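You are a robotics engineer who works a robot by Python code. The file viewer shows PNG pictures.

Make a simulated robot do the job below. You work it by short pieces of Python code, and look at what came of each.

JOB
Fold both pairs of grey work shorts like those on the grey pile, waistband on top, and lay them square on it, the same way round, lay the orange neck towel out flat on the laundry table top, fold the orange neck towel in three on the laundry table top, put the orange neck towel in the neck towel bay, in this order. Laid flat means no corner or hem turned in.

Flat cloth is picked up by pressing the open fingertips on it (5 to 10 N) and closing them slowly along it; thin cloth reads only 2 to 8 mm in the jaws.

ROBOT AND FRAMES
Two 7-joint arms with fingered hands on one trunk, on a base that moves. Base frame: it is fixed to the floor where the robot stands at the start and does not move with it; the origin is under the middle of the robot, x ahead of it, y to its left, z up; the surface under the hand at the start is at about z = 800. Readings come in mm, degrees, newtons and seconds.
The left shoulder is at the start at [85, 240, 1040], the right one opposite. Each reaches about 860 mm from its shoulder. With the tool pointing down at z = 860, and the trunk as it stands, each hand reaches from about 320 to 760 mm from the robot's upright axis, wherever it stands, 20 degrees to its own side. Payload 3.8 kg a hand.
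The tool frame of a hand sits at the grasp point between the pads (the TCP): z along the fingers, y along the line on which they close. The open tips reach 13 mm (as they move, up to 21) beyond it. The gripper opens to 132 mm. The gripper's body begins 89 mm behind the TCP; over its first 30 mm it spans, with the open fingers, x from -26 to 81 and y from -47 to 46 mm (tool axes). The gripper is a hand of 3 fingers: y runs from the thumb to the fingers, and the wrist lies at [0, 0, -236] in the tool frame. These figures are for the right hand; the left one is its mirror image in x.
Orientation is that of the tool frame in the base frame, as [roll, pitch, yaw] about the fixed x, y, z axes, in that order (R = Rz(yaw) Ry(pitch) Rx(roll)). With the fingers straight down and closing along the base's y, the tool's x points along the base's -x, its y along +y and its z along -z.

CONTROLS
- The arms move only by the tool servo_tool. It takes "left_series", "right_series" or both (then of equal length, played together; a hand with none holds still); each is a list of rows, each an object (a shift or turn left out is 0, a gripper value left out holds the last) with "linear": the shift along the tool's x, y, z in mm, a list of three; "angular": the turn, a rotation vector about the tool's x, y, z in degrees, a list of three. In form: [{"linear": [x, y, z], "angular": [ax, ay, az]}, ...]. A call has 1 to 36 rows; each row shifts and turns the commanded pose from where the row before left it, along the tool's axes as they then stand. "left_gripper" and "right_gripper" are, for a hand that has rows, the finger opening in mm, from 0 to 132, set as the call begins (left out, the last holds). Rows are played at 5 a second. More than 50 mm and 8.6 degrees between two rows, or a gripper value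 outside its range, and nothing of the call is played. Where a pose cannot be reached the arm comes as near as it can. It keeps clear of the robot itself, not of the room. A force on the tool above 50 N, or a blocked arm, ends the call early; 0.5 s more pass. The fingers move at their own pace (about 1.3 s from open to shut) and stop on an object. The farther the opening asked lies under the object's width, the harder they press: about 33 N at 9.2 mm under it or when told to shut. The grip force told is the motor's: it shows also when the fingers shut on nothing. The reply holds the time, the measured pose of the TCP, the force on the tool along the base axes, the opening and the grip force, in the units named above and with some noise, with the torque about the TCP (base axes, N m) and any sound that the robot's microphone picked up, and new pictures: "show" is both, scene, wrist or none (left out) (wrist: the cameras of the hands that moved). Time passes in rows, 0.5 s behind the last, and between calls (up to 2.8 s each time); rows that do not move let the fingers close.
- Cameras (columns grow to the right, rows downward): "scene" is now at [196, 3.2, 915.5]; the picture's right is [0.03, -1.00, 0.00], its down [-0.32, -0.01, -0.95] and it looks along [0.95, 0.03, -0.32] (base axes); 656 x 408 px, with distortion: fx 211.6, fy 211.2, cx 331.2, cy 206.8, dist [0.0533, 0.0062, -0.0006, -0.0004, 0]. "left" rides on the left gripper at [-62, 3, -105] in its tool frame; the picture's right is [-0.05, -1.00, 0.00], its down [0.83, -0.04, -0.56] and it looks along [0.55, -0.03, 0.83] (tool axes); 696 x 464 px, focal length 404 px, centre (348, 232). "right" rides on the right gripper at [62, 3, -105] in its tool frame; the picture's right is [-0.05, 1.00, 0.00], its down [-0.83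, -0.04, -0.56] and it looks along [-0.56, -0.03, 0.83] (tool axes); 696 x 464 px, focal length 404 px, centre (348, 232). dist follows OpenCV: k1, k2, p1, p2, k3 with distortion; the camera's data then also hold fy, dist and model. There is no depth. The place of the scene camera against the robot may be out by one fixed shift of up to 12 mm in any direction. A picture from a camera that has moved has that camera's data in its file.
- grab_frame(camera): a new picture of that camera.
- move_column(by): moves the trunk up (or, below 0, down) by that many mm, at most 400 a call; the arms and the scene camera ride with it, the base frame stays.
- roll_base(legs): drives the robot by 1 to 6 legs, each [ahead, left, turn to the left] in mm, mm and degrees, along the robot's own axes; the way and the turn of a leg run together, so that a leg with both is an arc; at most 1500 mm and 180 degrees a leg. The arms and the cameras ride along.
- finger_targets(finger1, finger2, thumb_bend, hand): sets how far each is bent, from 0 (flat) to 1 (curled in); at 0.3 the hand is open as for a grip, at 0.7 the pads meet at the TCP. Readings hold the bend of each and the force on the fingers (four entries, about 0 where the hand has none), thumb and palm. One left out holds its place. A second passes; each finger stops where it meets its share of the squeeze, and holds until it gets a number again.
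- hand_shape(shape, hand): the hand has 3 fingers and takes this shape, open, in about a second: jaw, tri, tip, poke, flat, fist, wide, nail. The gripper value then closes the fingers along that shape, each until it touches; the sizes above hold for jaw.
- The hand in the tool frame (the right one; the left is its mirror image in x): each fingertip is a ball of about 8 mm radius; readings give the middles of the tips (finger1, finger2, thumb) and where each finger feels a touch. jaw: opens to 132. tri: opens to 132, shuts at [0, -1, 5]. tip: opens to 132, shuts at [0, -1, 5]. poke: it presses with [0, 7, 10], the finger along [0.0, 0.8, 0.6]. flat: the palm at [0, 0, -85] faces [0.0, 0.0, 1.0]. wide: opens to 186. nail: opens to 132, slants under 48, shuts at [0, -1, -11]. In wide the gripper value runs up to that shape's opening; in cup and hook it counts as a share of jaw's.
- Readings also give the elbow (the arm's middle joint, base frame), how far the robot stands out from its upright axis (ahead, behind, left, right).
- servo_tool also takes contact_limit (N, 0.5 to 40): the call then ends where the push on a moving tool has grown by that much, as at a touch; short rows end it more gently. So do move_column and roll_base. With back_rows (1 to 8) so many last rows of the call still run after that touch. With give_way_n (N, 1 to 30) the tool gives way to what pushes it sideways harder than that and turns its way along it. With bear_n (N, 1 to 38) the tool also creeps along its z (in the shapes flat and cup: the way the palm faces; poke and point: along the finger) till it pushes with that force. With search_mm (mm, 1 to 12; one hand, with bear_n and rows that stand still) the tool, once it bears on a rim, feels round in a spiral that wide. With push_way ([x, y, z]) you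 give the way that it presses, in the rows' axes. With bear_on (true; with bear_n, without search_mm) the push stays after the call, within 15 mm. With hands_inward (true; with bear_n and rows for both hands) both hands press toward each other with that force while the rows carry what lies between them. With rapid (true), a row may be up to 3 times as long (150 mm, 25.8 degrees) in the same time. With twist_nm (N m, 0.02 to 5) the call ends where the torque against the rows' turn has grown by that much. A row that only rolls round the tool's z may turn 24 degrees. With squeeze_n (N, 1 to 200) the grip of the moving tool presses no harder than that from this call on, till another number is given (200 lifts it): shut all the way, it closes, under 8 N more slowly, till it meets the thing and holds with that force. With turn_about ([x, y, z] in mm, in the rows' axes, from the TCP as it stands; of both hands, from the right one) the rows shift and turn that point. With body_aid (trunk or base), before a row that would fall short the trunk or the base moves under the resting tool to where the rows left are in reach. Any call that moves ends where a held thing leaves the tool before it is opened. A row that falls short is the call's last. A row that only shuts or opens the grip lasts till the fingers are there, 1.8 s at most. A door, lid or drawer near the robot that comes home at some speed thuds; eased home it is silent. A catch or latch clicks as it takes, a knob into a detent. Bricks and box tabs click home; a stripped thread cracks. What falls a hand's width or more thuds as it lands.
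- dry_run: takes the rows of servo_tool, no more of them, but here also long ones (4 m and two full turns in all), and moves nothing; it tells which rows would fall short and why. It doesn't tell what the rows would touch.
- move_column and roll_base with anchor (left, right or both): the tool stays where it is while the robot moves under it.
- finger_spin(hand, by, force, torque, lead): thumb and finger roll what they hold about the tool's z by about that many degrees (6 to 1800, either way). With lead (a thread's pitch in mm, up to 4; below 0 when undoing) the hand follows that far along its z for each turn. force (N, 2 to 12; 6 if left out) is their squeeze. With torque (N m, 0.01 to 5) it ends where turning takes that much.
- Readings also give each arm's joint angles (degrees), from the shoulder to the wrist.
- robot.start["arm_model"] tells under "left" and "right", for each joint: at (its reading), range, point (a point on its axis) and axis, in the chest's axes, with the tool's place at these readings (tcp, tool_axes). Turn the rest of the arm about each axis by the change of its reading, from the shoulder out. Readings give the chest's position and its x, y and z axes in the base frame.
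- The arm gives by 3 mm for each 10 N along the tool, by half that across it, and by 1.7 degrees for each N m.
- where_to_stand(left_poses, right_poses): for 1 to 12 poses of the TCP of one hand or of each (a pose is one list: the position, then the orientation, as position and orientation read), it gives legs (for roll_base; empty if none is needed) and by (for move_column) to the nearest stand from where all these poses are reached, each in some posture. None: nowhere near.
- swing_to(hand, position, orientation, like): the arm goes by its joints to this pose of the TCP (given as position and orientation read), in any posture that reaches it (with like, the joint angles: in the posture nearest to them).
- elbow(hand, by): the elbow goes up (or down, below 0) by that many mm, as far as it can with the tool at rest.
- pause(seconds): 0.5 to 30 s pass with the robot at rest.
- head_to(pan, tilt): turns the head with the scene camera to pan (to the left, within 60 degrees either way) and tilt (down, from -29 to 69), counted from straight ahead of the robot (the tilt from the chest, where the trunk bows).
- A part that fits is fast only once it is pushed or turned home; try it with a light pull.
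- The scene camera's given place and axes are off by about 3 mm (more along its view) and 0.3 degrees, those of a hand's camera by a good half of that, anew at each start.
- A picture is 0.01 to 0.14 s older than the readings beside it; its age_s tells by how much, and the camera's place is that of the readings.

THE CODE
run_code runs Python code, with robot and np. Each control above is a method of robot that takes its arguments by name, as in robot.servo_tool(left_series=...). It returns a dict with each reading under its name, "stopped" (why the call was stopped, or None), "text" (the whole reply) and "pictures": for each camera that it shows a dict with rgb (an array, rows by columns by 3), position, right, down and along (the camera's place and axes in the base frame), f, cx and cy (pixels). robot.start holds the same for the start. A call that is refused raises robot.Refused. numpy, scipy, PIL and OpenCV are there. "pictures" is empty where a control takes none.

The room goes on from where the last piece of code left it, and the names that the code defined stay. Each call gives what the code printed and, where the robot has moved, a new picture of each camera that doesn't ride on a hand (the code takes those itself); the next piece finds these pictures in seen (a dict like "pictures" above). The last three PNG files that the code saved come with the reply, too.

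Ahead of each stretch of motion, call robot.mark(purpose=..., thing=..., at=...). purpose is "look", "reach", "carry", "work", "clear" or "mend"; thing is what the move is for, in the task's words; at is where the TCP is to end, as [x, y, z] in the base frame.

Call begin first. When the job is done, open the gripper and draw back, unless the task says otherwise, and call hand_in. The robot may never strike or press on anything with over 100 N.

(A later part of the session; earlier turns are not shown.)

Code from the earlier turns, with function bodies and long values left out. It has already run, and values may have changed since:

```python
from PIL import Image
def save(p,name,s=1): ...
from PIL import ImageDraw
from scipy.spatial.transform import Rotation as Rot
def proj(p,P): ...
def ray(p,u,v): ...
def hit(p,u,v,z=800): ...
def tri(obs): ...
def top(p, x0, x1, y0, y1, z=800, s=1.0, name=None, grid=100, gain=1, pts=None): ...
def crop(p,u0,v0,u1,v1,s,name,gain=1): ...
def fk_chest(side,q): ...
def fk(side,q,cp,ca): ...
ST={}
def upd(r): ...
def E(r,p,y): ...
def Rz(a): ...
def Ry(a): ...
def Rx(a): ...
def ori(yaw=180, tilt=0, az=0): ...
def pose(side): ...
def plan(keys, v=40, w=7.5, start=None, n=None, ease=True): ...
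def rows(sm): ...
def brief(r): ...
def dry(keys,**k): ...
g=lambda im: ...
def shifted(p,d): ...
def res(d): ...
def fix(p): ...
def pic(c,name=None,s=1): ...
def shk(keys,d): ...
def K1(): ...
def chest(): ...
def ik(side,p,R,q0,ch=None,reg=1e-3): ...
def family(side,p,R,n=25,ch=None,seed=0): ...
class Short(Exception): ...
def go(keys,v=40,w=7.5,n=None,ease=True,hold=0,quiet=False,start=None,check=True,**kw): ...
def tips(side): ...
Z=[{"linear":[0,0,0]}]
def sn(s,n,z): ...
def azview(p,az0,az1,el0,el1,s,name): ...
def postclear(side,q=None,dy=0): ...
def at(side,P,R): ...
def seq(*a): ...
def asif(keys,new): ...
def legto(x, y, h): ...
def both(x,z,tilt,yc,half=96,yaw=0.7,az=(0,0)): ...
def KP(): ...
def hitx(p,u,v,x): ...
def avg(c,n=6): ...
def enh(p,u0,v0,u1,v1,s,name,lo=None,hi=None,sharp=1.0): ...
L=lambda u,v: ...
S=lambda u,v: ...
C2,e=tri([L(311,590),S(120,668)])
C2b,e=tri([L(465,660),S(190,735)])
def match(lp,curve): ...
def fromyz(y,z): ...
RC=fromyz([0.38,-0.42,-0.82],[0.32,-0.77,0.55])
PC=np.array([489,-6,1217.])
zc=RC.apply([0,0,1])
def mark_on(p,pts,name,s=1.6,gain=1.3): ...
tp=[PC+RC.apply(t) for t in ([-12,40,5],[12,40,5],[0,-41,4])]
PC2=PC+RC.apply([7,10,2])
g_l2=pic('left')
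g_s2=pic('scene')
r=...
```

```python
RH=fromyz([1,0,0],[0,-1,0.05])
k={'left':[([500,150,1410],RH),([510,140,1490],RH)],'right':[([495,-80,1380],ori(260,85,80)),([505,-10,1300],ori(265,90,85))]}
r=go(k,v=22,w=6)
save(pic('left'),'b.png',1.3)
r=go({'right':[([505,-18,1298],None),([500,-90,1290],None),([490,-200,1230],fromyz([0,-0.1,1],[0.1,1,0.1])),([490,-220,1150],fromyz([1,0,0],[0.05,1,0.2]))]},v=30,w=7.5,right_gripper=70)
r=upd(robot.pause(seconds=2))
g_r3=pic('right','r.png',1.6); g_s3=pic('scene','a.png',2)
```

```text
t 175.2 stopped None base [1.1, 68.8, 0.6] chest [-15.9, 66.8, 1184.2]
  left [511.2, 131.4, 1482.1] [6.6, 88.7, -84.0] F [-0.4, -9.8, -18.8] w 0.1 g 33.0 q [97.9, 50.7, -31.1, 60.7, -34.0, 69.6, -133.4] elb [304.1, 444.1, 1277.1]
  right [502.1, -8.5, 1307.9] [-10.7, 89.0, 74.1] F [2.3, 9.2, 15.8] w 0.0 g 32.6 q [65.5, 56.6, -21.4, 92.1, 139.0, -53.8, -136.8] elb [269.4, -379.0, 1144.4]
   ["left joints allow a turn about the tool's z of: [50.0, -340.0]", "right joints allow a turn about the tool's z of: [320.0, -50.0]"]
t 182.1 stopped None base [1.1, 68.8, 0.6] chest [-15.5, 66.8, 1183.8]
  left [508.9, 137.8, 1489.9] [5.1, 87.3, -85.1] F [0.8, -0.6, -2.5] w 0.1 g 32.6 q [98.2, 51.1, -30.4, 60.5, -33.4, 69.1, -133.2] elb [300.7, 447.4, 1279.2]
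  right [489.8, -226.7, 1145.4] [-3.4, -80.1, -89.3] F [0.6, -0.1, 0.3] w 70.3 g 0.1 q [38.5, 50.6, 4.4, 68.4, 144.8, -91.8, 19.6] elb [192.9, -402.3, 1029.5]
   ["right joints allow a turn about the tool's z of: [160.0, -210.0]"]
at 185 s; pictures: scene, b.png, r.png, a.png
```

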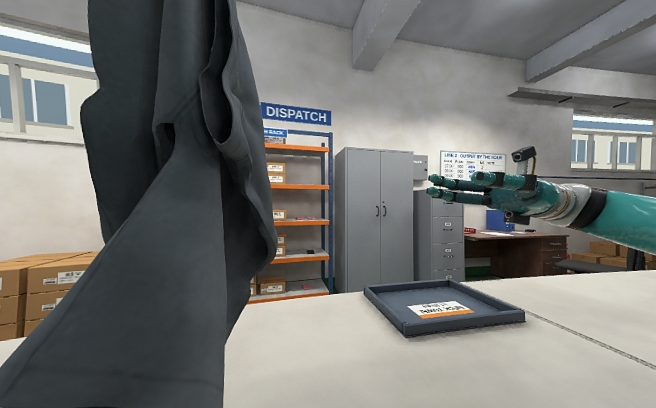

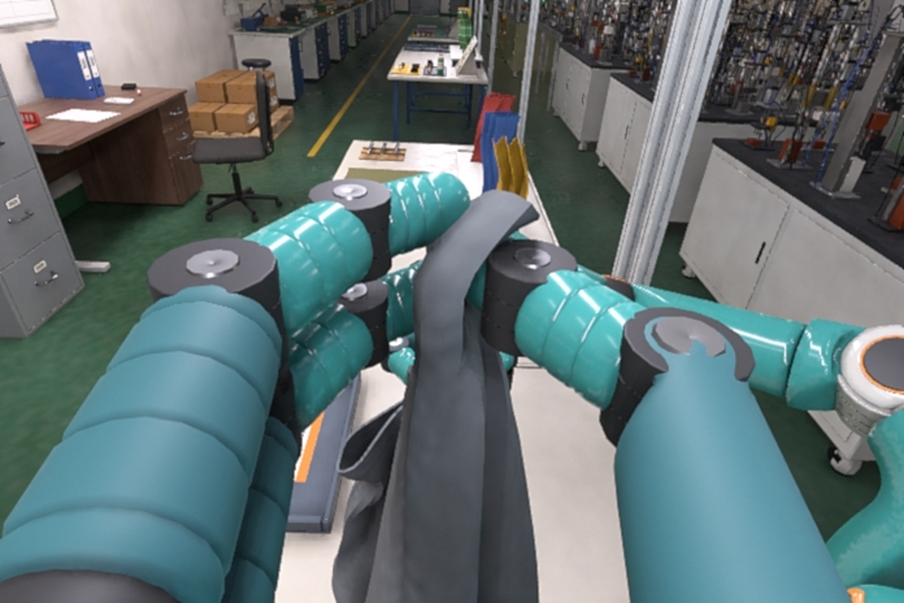

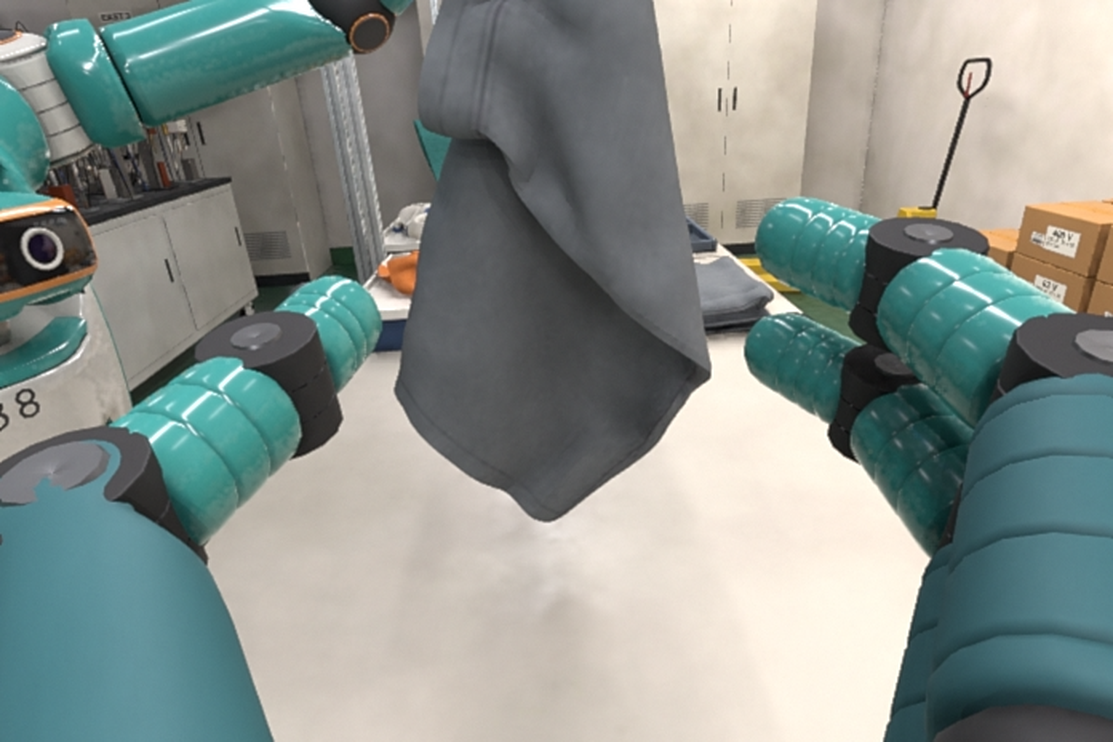

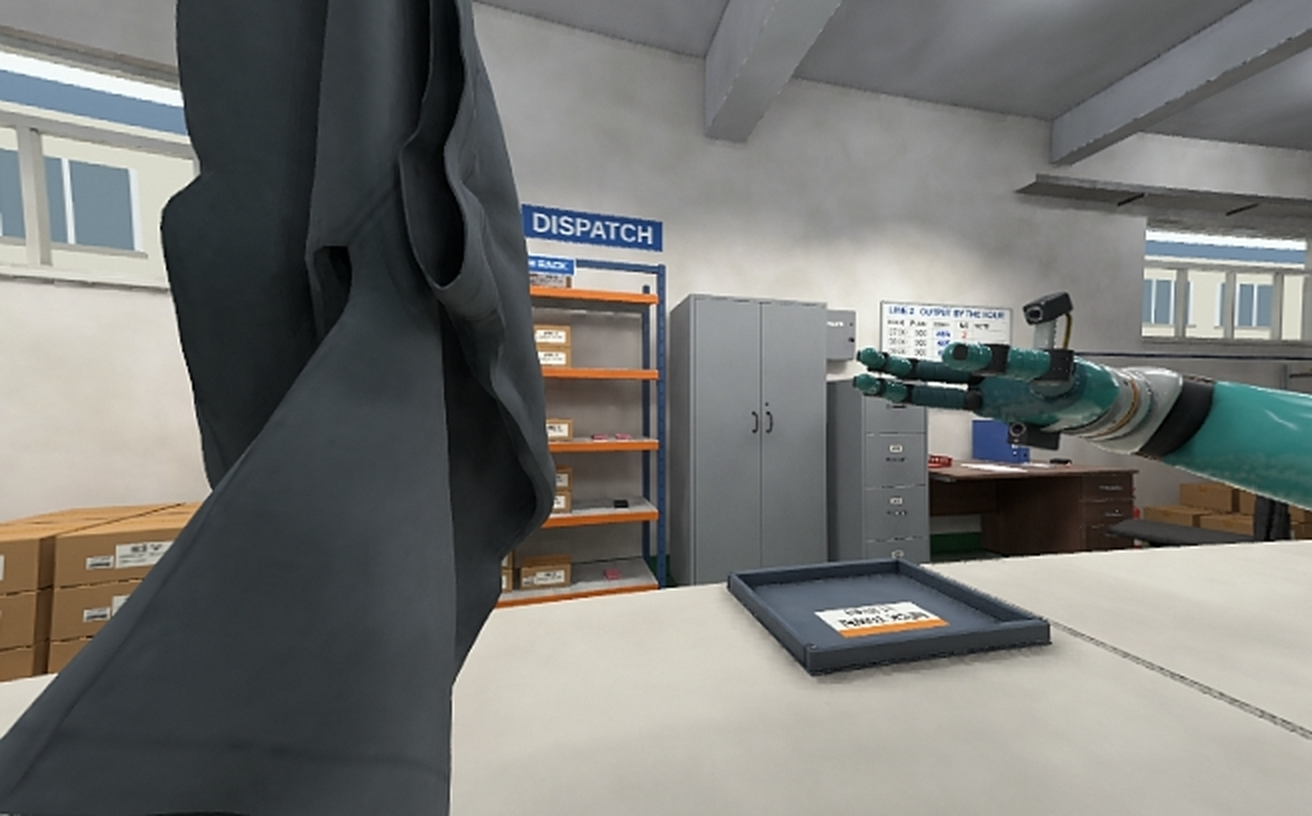

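```python
g_r3=avg('right',4); g_s3=avg('scene',4)
enh(g_r3,240,0,440,200,5,'a.png',30,150,sharp=0.8)
enh(g_s3,170,20,300,220,5.5,'b.png',15,100,sharp=0.8)
```

```text
at 188 s; pictures: a.png, b.png
```

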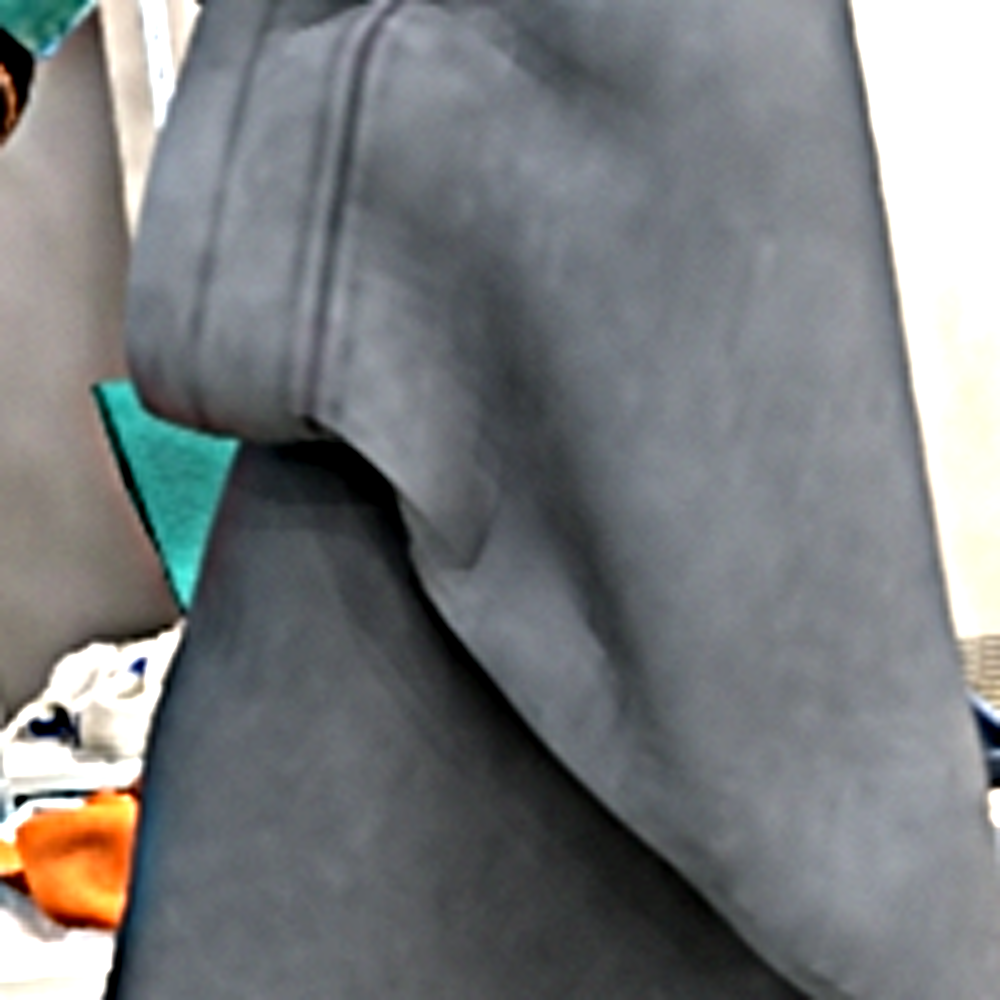

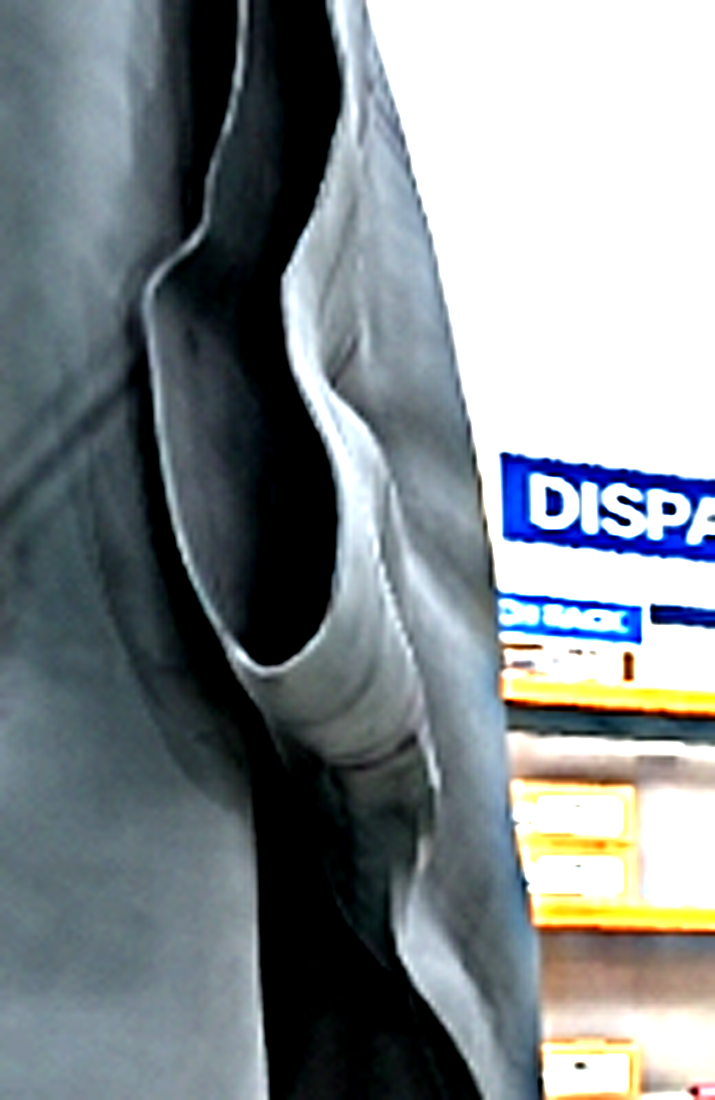

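```python
L=lambda u,v:(g_r3,240+u/5-.4,v/5-.4); S=lambda u,v:(g_s3,170+u/5.5-.4,20+v/5.5-.4)
print(tri([L(160,415),S(270,672)])); print(tri([L(305,430),S(360,765)]))
edge=[(270,672),(320,640),(338,560),(335,460),(290,350),(285,280),(330,150)]; seam=[(360,765),(420,735),(405,640),(382,540),(380,470)]
for lp in [(130,350),(135,230),(165,110),(200,10)]: print('edge',match(lp,edge))
for lp in [(315,380),(330,250),(345,120)]: print('seam',match(lp,seam))
for uv in [(150,300),(165,480),(230,650)]: print('back layer',hitx(*S(*uv),445).round())
```

```text
(array([ 426.62462131,   96.02869293, 1166.80670261]), [array([0.1, 0.1]), array([-0. , -0.2])])
(array([ 456.54367783,   88.11971522, 1160.55018675]), [array([0.6, 2. ]), array([-0.2, -1.9])])
edge (array([ 424.,   86., 1180.]), np.float64(0.1))
edge (array([ 428.,   86., 1201.]), np.float64(0.0))
edge (array([ 436.,   93., 1221.]), np.float64(0.14142135623730953))
edge (array([ 444.,   96., 1238.]), np.float64(0.0))
seam (array([ 460.,   79., 1172.]), np.float64(0.14142135623730953))
seam (array([ 465.,   83., 1195.]), np.float64(0.17320508075688776))
seam (array([ 470.,   86., 1217.]), np.float64(0.14142135623730953))
back layer [ 445.  117. 1233.]
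back layer [ 445.  116. 1203.]
back layer [ 445.  107. 1175.]
at 188 s; pictures: none, as the robot has not moved
```

```python
robot.mark(purpose="reach", thing="waist corner of the second pair", at=[446,101,1188])
RD=fromyz([-0.22,-0.68,0.68],[0.2,0.66,0.72]); PD=np.array([447,101,1188.]); zd=RD.apply([0,0,1])
r=go({'right':[(PD-80*zd,RD)]},v=30,w=7,right_gripper=72)
g_r4=pic('right'); g_s4=pic('scene')
tp=[PD+RD.apply(t) for t in ([-12,44,5],[12,44,5],[0,-45,4])]
mark_on(g_r4,[[427,96,1167],[457,88,1160],PD]+tp,'a.png'); mark_on(g_s4,[[427,96,1167],[457,88,1160],PD]+tp,'b.png',2,1.6)
```

```text
t 193.0 stopped None base [1.1, 68.8, 0.6] chest [-14.6, 67.3, 1183.3]
  left [509.8, 136.6, 1490.9] [4.3, 87.3, -86.0] F [0.5, 0.3, -2.7] w 0.1 g 32.6 q [98.0, 51.1, -30.4, 60.4, -33.4, 69.2, -133.3] elb [302.5, 450.0, 1277.7]
  right [432.6, 47.7, 1130.2] [43.5, 0.1, 162.6] F [-0.7, -0.9, -0.3] w 71.7 g 0.1 q [18.8, -7.3, 1.7, 101.8, 123.9, -60.2, -88.1] elb [98.7, -124.9, 874.7]
   ["right joints allow a turn about the tool's z of: [290.0, 0.0]"]
at 193 s; pictures: scene, a.png, b.png
```

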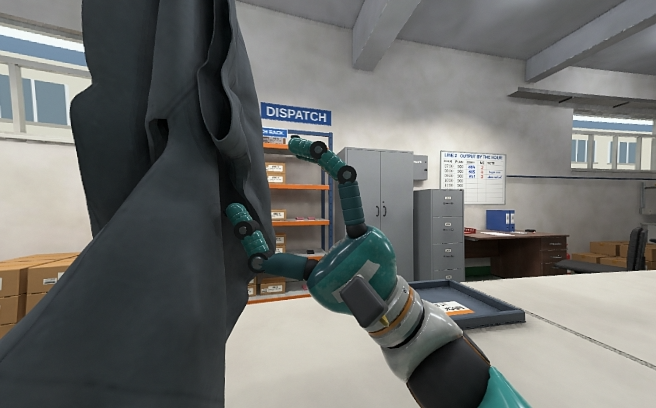

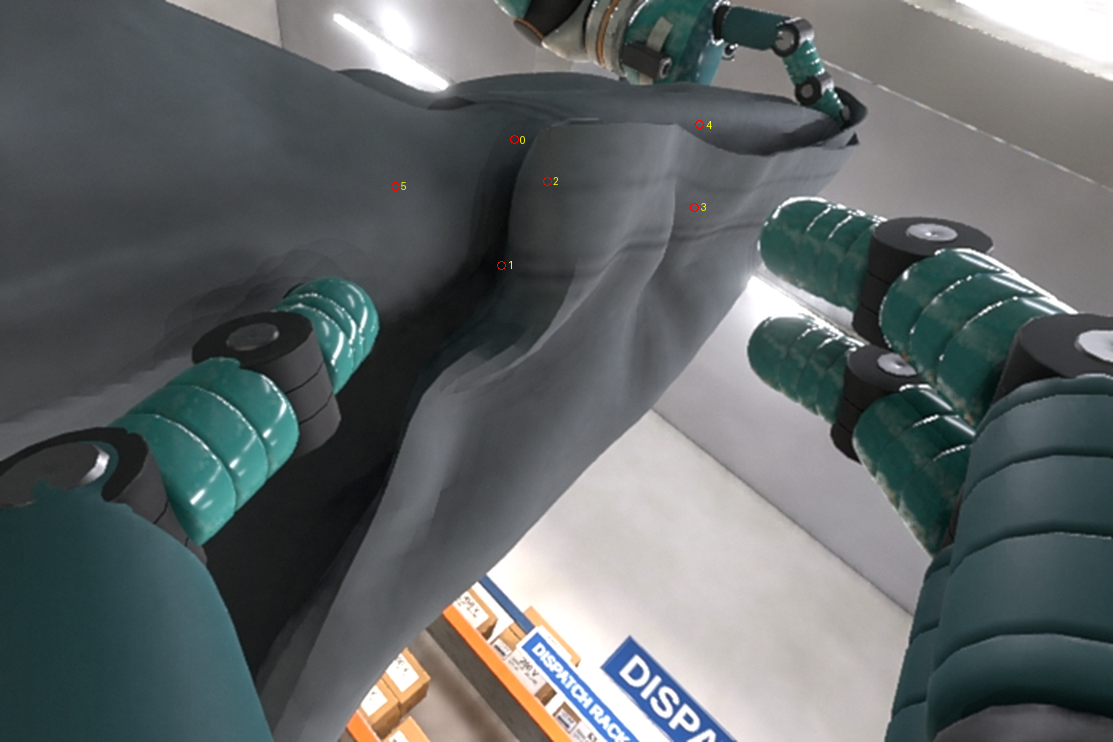

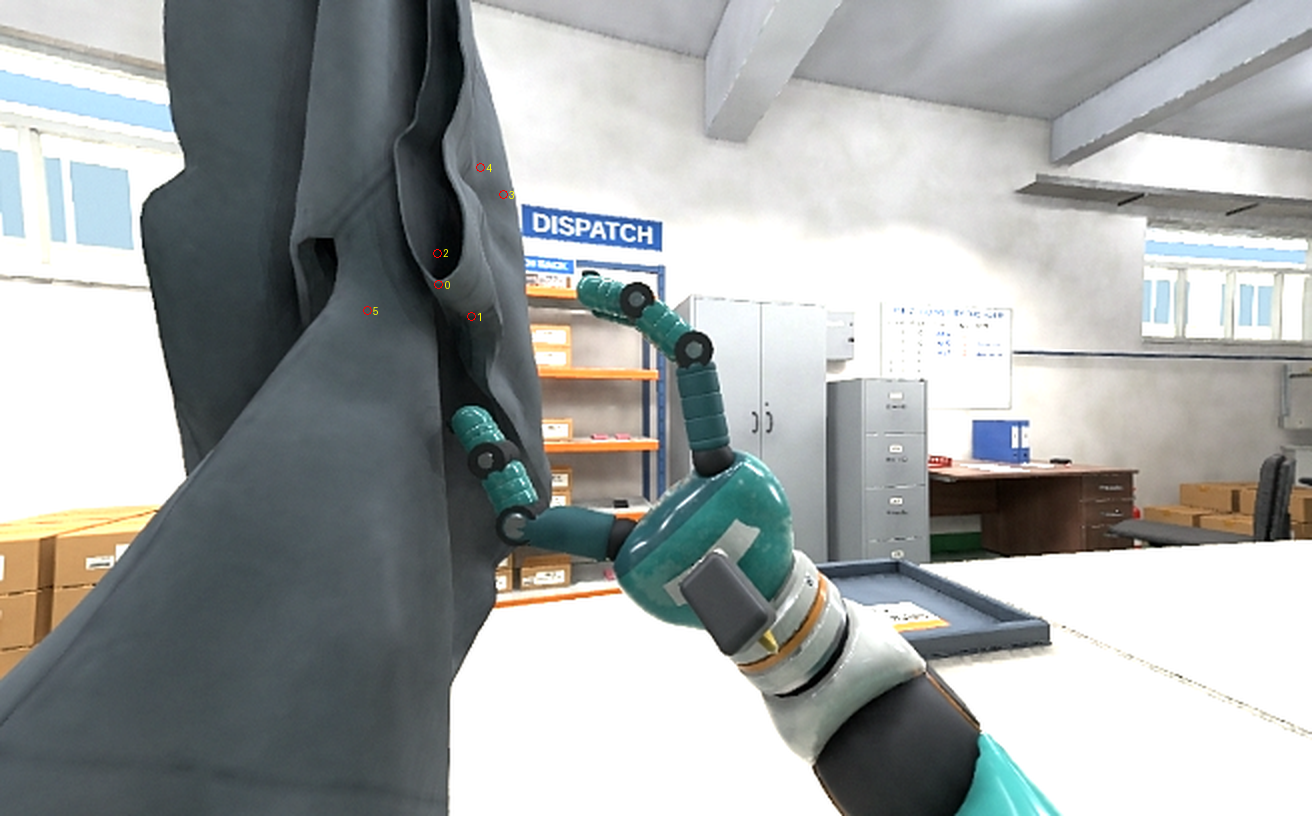

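```python
PD=np.array([447,97,1193.])
r=go({'right':[([441,72,1160],RD),(PD,RD)]},v=16,right_gripper=58)
g_r4=pic('right'); g_s4=pic('scene'); mark_on(g_r4,[],'a.png'); enh(g_s4,140,40,340,240,5,'b.png',10,130,sharp=.5)
```

```text
t 194.8 stopped None base [1.1, 68.8, 0.6] chest [-14.7, 67.4, 1183.3]
  left [509.7, 136.7, 1490.9] [4.3, 87.3, -86.0] F [0.3, 0.8, -2.4] w 0.1 g 32.3 q [98.0, 51.0, -30.4, 60.4, -33.4, 69.2, -133.3] elb [302.5, 450.0, 1277.7]
  right [447.4, 96.7, 1192.5] [44.0, 0.8, 162.5] F [-0.6, 0.7, 0.7] w 57.8 g 0.1 q [26.7, -9.5, -2.0, 103.5, 116.8, -50.7, -83.0] elb [137.5, -104.0, 887.2]
   ["right joints allow a turn about the tool's z of: [280.0, 0.0]"]
at 195 s; pictures: scene, a.png, b.png
```

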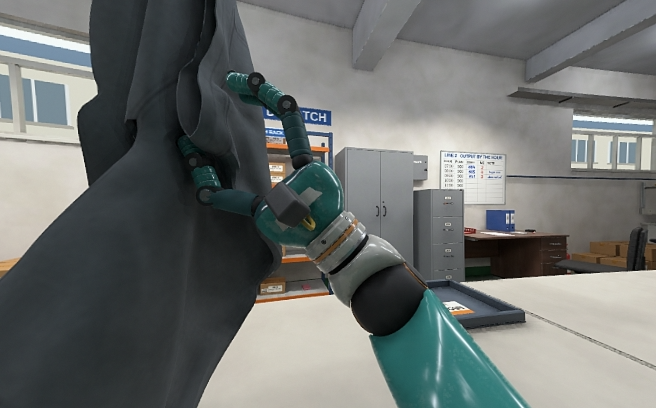

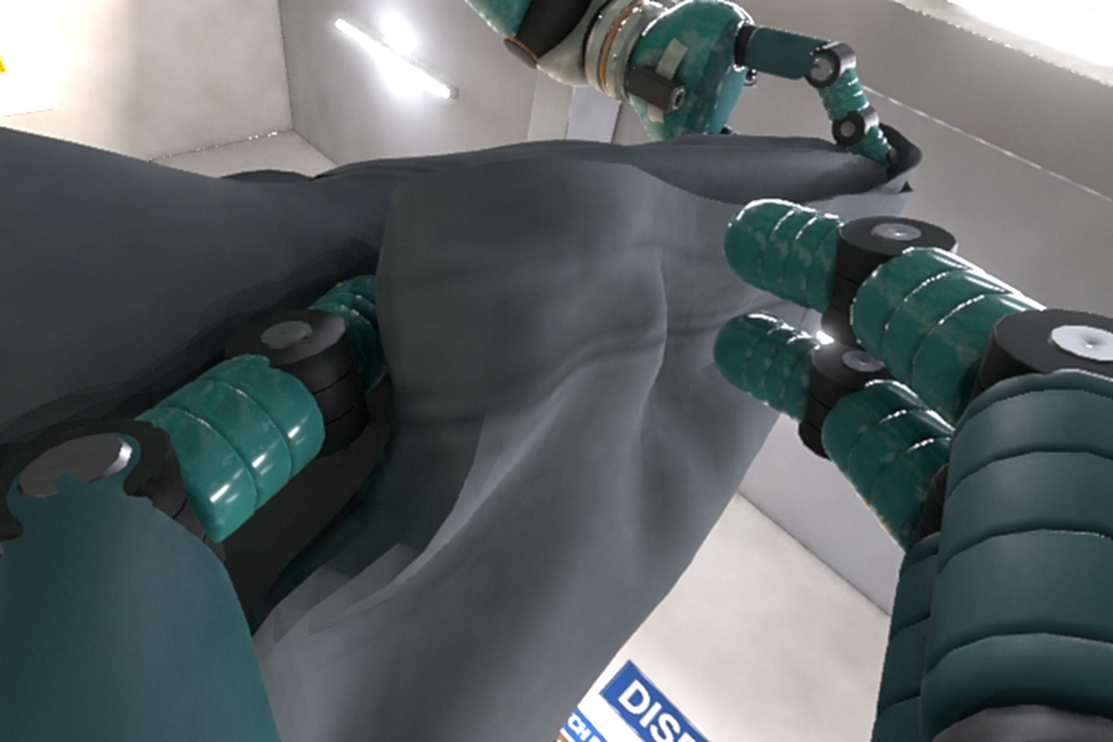

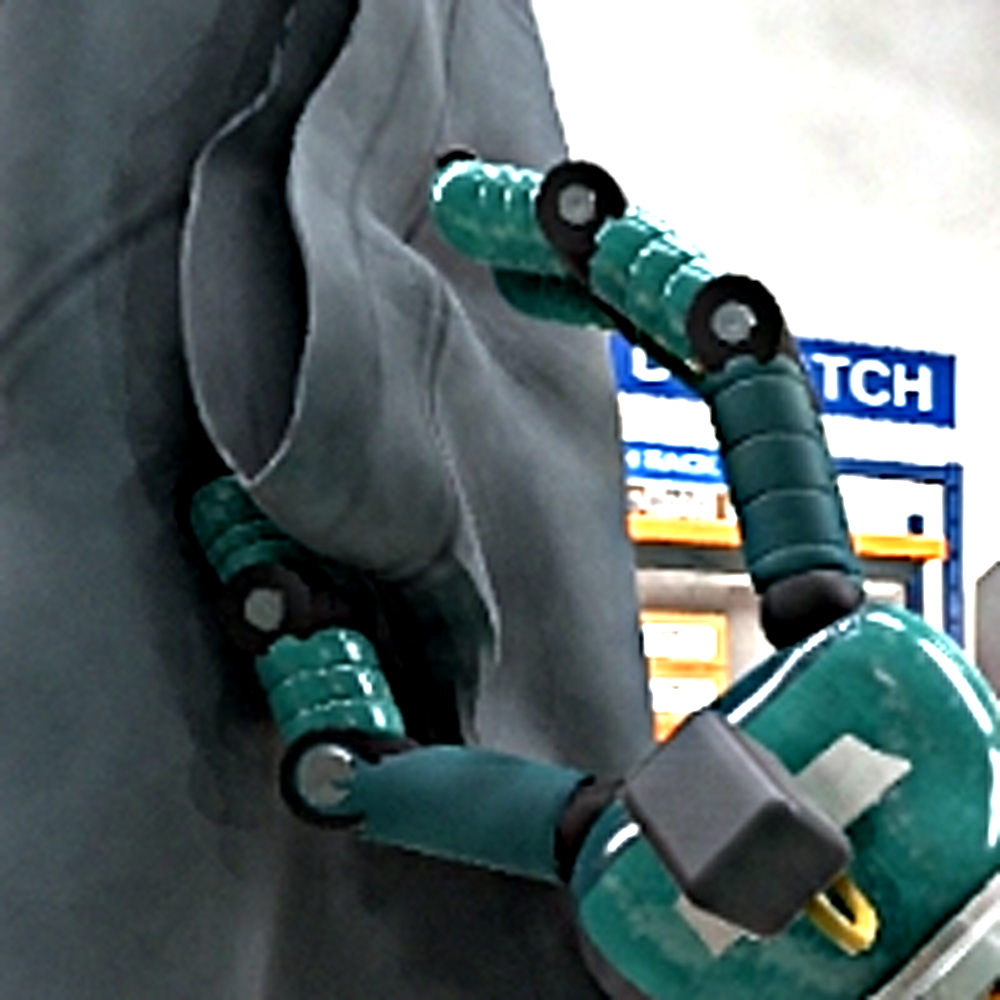

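```python
PD=np.array([449,104,1211.])
r=go({'right':[(PD,RD)]},v=10,quiet=True)
g_s4=pic('scene'); enh(g_s4,130,30,330,230,4,'b.png',10,130,sharp=.5)
r=upd(robot.servo_tool(right_series=Z*7,right_gripper=0,squeeze_n=200)); brief(r)
g_r4=pic('right'); g_s4=pic('scene'); mark_on(g_r4,[],'a.png'); enh(g_s4,130,30,330,230,4,'c.png',10,130,sharp=.5)
```

```text
t 202.2 stopped None base [1.1, 68.8, 0.6] chest [-14.7, 67.3, 1183.3]
  left [509.7, 136.6, 1490.8] [4.3, 87.3, -86.0] F [-0.1, 0.3, -2.4] w 0.1 g 32.9 q [98.0, 51.1, -30.4, 60.4, -33.4, 69.2, -133.3] elb [302.5, 450.0, 1277.7]
  right [448.8, 103.2, 1212.0] [44.0, 0.7, 162.6] F [0.5, 0.1, 1.7] w 0.0 g 4.5 q [28.9, -9.5, -2.7, 104.3, 114.8, -47.9, -80.5] elb [149.7, -104.9, 893.7]
   ["right joints allow a turn about the tool's z of: [280.0, -10.0]"]
at 202 s; pictures: scene, b.png, a.png, c.png
```

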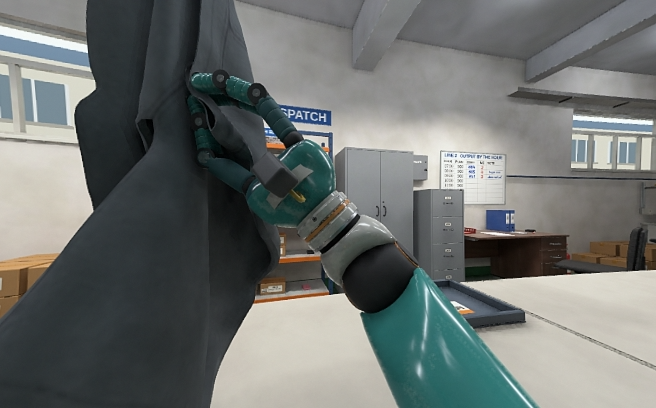

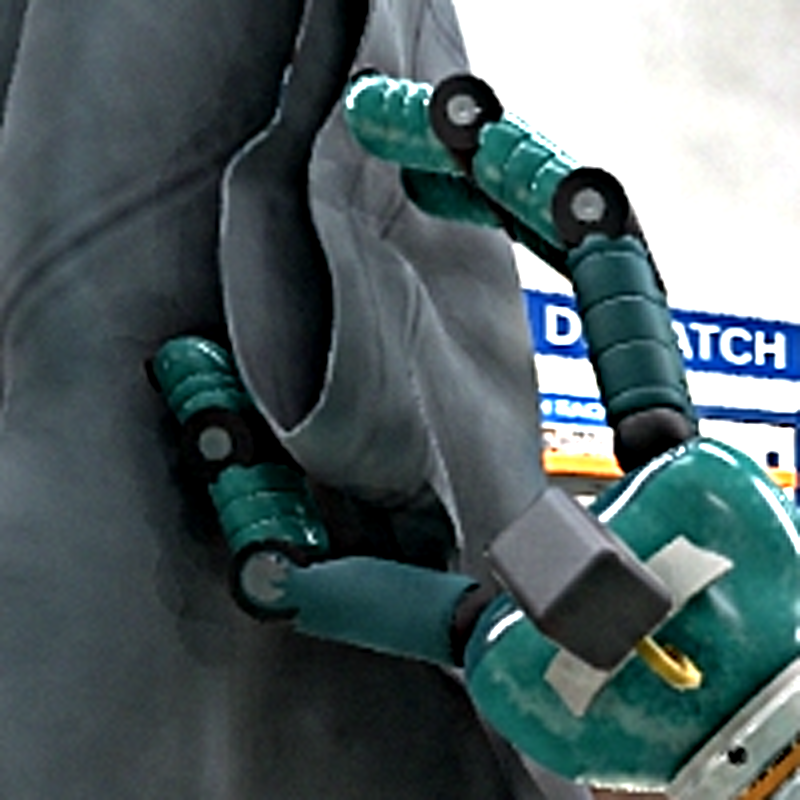

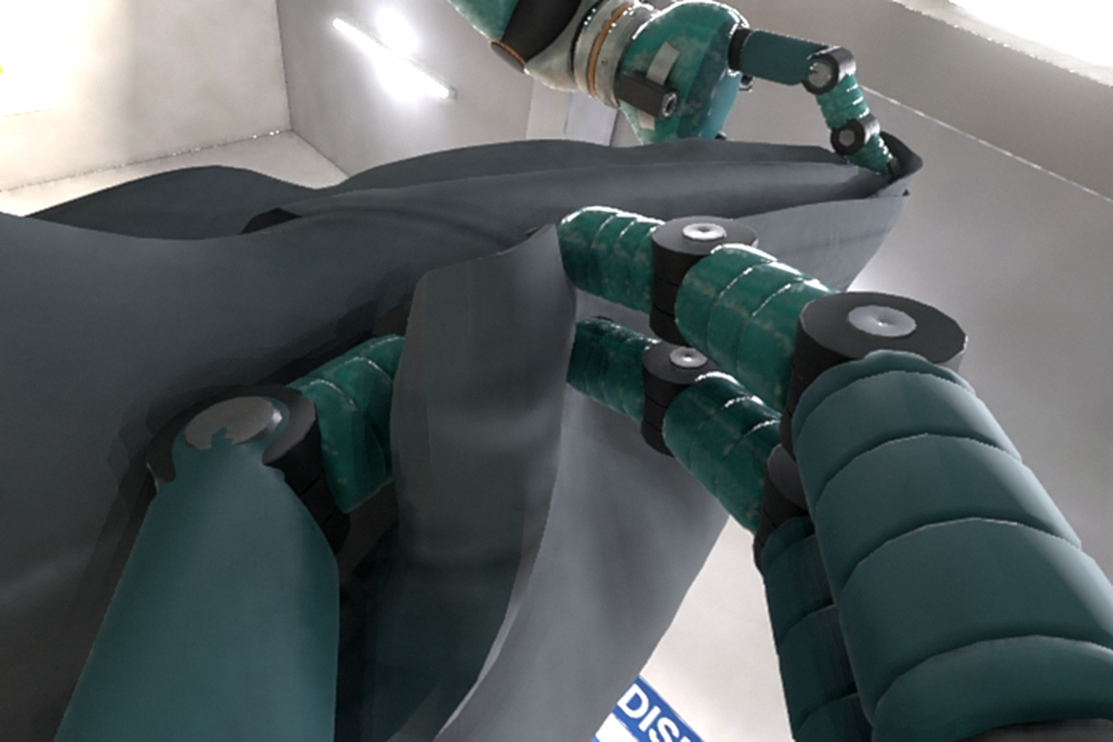

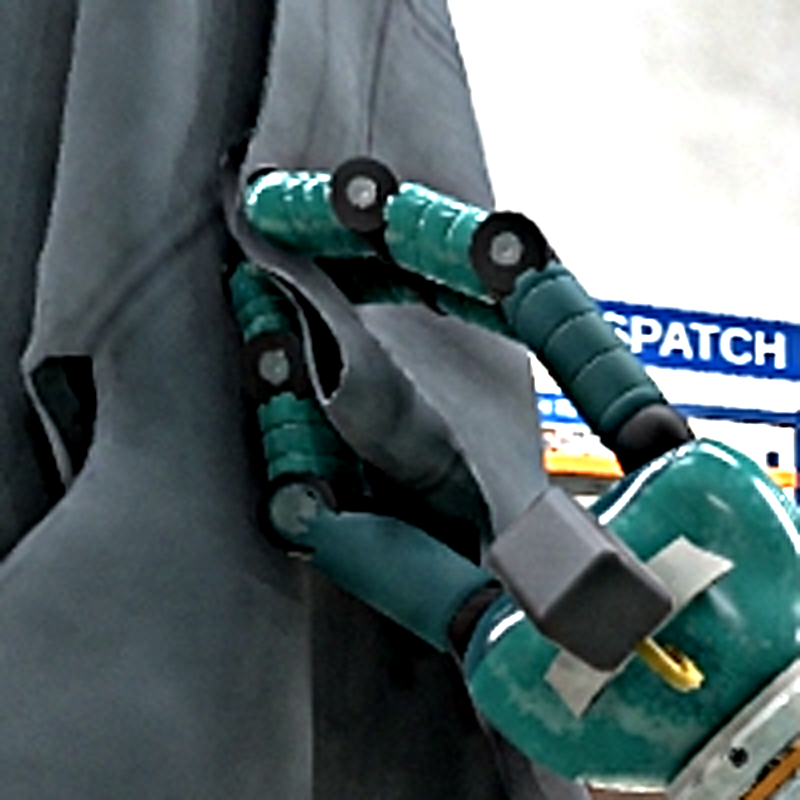

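```python
robot.mark(purpose="work", thing="second pair of grey work shorts", at=[520,70,1340])
def HR(fwd=0,dn=0,roll=0):
    z=Rz(-fwd).apply([0,np.cos(np.radians(dn)),-np.sin(np.radians(dn))]); R=fromyz([1,0,0],z); return R*Rot.from_euler('z',-roll,degrees=True)
def HL(fwd=0,dn=0,roll=0):
    z=Rz(fwd).apply([0,-np.cos(np.radians(dn)),-np.sin(np.radians(dn))]); R=fromyz([1,0,0],z); return R*Rot.from_euler('z',roll,degrees=True)
print(HR(0,0,40).as_matrix().round(2),HL(0,0,40).as_matrix().round(2))
k={'right':[([470,30,1250],fromyz([0.35,-0.4,0.8],[0.2,0.85,0.45])),([520,-50,1320],HR(12,-8)),([540,-82,1345],HR(15,0))],
   'left':[([515,160,1470],None),([535,205,1400],HL(12,0)),([540,222,1345],HL(15,0))]}
sm=plan(k); print([round(np.linalg.norm(a[0]-b[0])) for a,b in zip(sm['left'],sm['right'])])
r=go(k,v=22,w=6)
save(pic('left'),'l.png',1.2); save(pic('right'),'r.png',1.2)
```

```text
[[-0.64  0.77  0.  ]
 [ 0.    0.    1.  ]
 [ 0.77  0.64  0.  ]] [[ 0.64  0.77  0.  ]
 [ 0.    0.   -1.  ]
 [-0.77  0.64  0.  ]]
[287, 283, 277, 271, 265, 261, 258, 256, 254, 253, 252, 251, 252, 254, 260, 272, 290, 304]
t 207.4 stopped None base [1.1, 68.8, 0.6] chest [-14.5, 67.3, 1183.2]
  left [538.9, 223.6, 1344.1] [-52.6, 89.7, -127.3] F [-0.6, -2.6, -1.6] w 0.1 g 33.7 q [71.1, 65.7, -26.2, 83.7, -34.7, 54.3, -138.8] elb [239.2, 545.9, 1187.4]
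  right [539.3, -82.6, 1342.4] [-55.0, -89.4, -49.7] F [0.3, 1.4, -2.2] w 0.0 g 32.8 q [65.5, 58.6, -12.0, 85.4, 130.6, -59.5, 50.5] elb [262.6, -390.7, 1149.1]
   ["left joints allow a turn about the tool's z of: [50.0, -360.0]", "right joints allow a turn about the tool's z of: [140.0, -230.0]"]
at 208 s; pictures: scene, l.png, r.png
```

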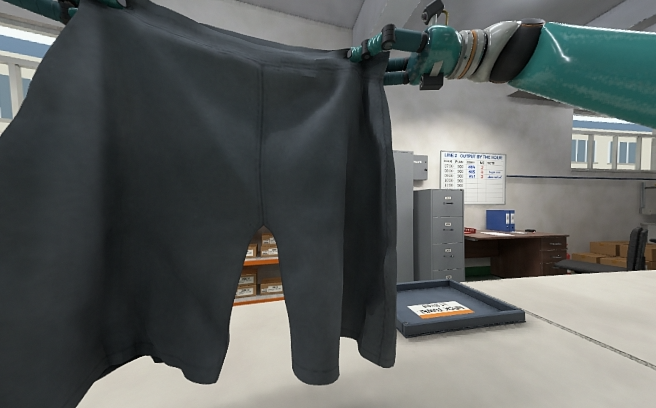

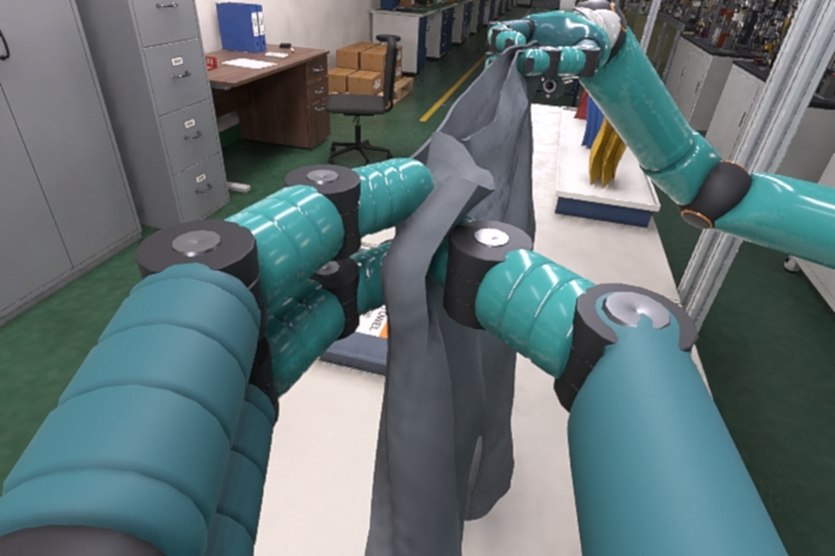

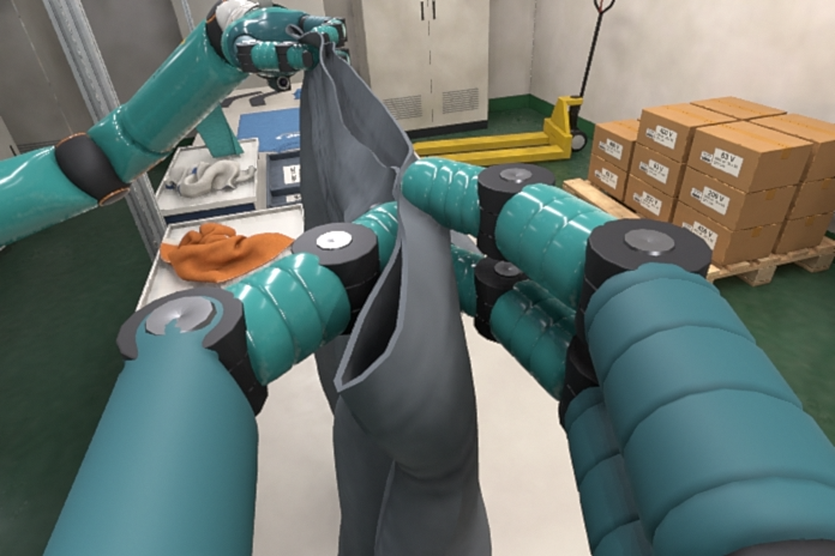

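```python
ps=pic('scene');pa=pic('left')
print([hitx(ps,u,v,520).round() for u,v in [(200,383),(315,383),(390,366),(263,228),(262,66)]],tri([(ps,315,383),(pa,490/1.2,510/1.2)]))
r=upd(robot.roll_base(legs=[[0,100,-0.6]])); brief(r)
def pair(x,z,fwd,dn,roll,half=152,yc=170): return {'left':([x,yc+half,z],HL(fwd,dn,roll)),'right':([x,yc-half,z],HR(fwd,dn,roll))}
k1=seq(pair(670,1335,38,8,0,149),pair(745,1295,55,12,0,146))
k2=seq(pair(680,1248,48,15,5,147),pair(560,1142,36,18,15,150),pair(420,1000,22,22,28,152),pair(290,856,12,26,40,153))
kk={s:k1[s]+k2[s] for s in k1}; dry(kk)
for s in kk:
    q=np.array(ST[s+'_joint angles'])
    for P,R in kk[s]:
        q,e=ik(s,np.array(P,float),R,q,reg=1e-2); print(s,q.round(),round(e,1),fk(s,q,*chest())[2][3].round())
```

```text
[array([520., 134., 889.]), array([520.,  -9., 856.]), array([ 520., -128.,  859.]), array([ 520.,   64., 1078.]), array([ 520.,   63., 1298.])] (array([487.71049099,  -5.77532655, 884.81254375]), [array([ 1.7, -2.1]), array([0.1, 2.3])])
t 212.8 stopped None base [-2.3, 167.3, 0.2] chest [-16.4, 168.4, 1182.6]
  left [538.8, 318.1, 1344.8] [-54.7, 89.6, -130.3] F [0.3, -1.9, -2.0] w 0.1 g 33.3 q [71.2, 65.6, -26.2, 83.5, -34.7, 54.5, -138.8] elb [244.7, 644.1, 1185.9]
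  right [538.2, 12.7, 1342.4] [-48.2, -89.4, -57.4] F [0.7, 2.1, -1.0] w 0.0 g 33.1 q [65.5, 58.6, -11.9, 85.4, 130.6, -59.4, 50.4] elb [255.2, -296.6, 1153.7]
24 rows; left hand would fall short: row 20, 21, 22, 23, 24 (row 20: joint 7 at its end (1 is at the shoulder); short by 16.0 mm and 2.0 degrees; another posture of the arm reaches the last pose; with body_aid the robot looks for a place from which the rows are in reach)
left fingertips at the last pose, as now bent (base frame): [[287.0, 311.0, 864.0], [303.0, 322.0, 849.0], [288.0, 319.0, 851.0]]
right fingertips at the last pose, as now bent (base frame): [[285.0, 27.0, 864.0], [300.0, 16.0, 849.0], [284.0, 18.0, 850.0]]
left [  87.   61.  -43.   71.  -59.   42. -128.] 0.0 [ 278.  604. 1234.]
left [  93.   56.  -57.   66.  -83.   31. -113.] 0.0 [ 300.  570. 1249.]
left [  85.   65.  -54.   83.  -79.   31. -119.] 0.0 [ 265.  621. 1228.]
left [  61.   76.  -44.  107.  -68.   27. -141.] 0.0 [ 193.  683. 1178.]
left [  21.   69.  -19.  121.  -68.   39. -172.] 0.0 [  97.  701. 1065.]
left [  64.   84. -109.  124. -149.  -21. -118.] 0.0 [ 153.  704. 1185.]
right [ 81.  55. -28.  72. 106. -50.  57.] 0.0 [ 294. -251. 1201.]
right [ 86.  50. -38.  67.  83. -40.  68.] 0.0 [ 313. -220. 1210.]
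right [ 75.  58. -36.  83.  88. -42.  63.] 0.0 [ 280. -270. 1181.]
right [ 51.  67. -27. 107.  99. -38.  45.] 0.0 [ 201. -334. 1123.]
right [ 20.  67. -17. 121. 110. -39.   9.] 0.0 [  98. -361. 1058.]
right [ -3.  61. -20. 123. 108. -43. -26.] 0.0 [   0. -352. 1014.]
at 213 s; pictures: scene
```

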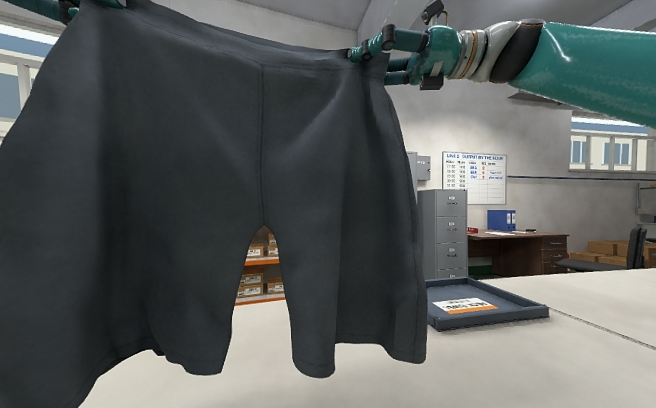

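```python
for a in [((36,20,8),(30,28,12),(25,35,15)),((40,20,10),(38,28,18),(35,35,25)),((36,22,10),(28,35,20),(20,45,28))]:
    k2=seq(pair(680,1248,48,15,3,147),pair(560,1142,*a[0],149),pair(420,1000,*a[1],150),pair(290,856,*a[2],151))
    kk={s:k1[s]+k2[s] for s in k1}; print(a); dry(kk)
    for s in kk:
        q=np.array(ST[s+'_joint angles'])
        sm=plan(kk)[s]
        for P,R in sm: q,e=ik(s,np.array(P,float),R,q,reg=1e-2)
        print(s,q.round(),round(e,1),fk(s,q,*chest())[2][3].round(), R.apply([0,1,0]).round(2))
```

```text
((36, 20, 8), (30, 28, 12), (25, 35, 15))
24 rows; every row is in reach
left fingertips at the last pose, as now bent (base frame): [[293.0, 309.0, 863.0], [299.0, 324.0, 846.0], [288.0, 316.0, 852.0]]
right fingertips at the last pose, as now bent (base frame): [[290.0, 30.0, 864.0], [296.0, 14.0, 847.0], [283.0, 22.0, 852.0]]
left [  19.   84.  -55.  136. -122.   12. -126.] 0.0 [  69.  725. 1126.] [0.91 0.11 0.41]
right [  9.  79. -42. 136.  66. -18.  43.] 0.0 [  47. -385. 1097.] [ 0.91 -0.11  0.41]
((40, 20, 10), (38, 28, 18), (35, 35, 25))
24 rows; every row is in reach
left fingertips at the last pose, as now bent (base frame): [[292.0, 308.0, 862.0], [301.0, 326.0, 849.0], [289.0, 317.0, 851.0]]
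right fingertips at the last pose, as now bent (base frame): [[289.0, 30.0, 863.0], [298.0, 13.0, 849.0], [284.0, 21.0, 850.0]]
left [  10.   80.  -48.  141. -160.   20. -106.] 0.0 [  45.  723. 1102.] [0.8  0.05 0.6 ]
right [  2.  75. -39. 141.  32. -23.  59.] 0.0 [  24. -381. 1077.] [ 0.8  -0.05  0.6 ]
((36, 22, 10), (28, 35, 20), (20, 45, 28))
24 rows; every row is in reach
left fingertips at the last pose, as now bent (base frame): [[290.0, 307.0, 861.0], [301.0, 325.0, 848.0], [288.0, 318.0, 851.0]]
right fingertips at the last pose, as now bent (base frame): [[287.0, 31.0, 861.0], [298.0, 14.0, 848.0], [283.0, 19.0, 851.0]]
left [  37.   85.  -66.  138. -118.   23. -137.] 0.0 [ 108.  719. 1150.] [ 0.86 -0.2   0.48]
right [ 21.  80. -47. 138.  67. -32.  35.] 0.0 [  83. -382. 1110.] [0.86 0.2  0.48]
at 221 s; pictures: scene
```

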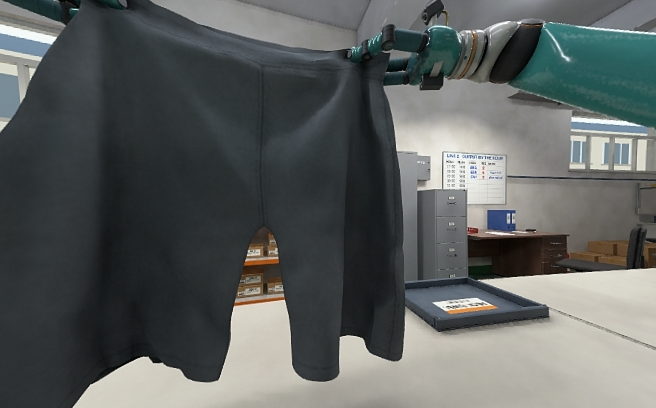

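```python
r=upd(robot.head_to(pan=0,tilt=8))
ps=pic('scene');pa=pic('left');pb=pic('right')
enh(ps,60,0,600,408,2.4,'a.png',15,110,sharp=.5); save(pa,'l.png',1.5); save(pb,'r.png',1.5)
```

```text
at 226 s; pictures: scene, a.png, l.png, r.png
```

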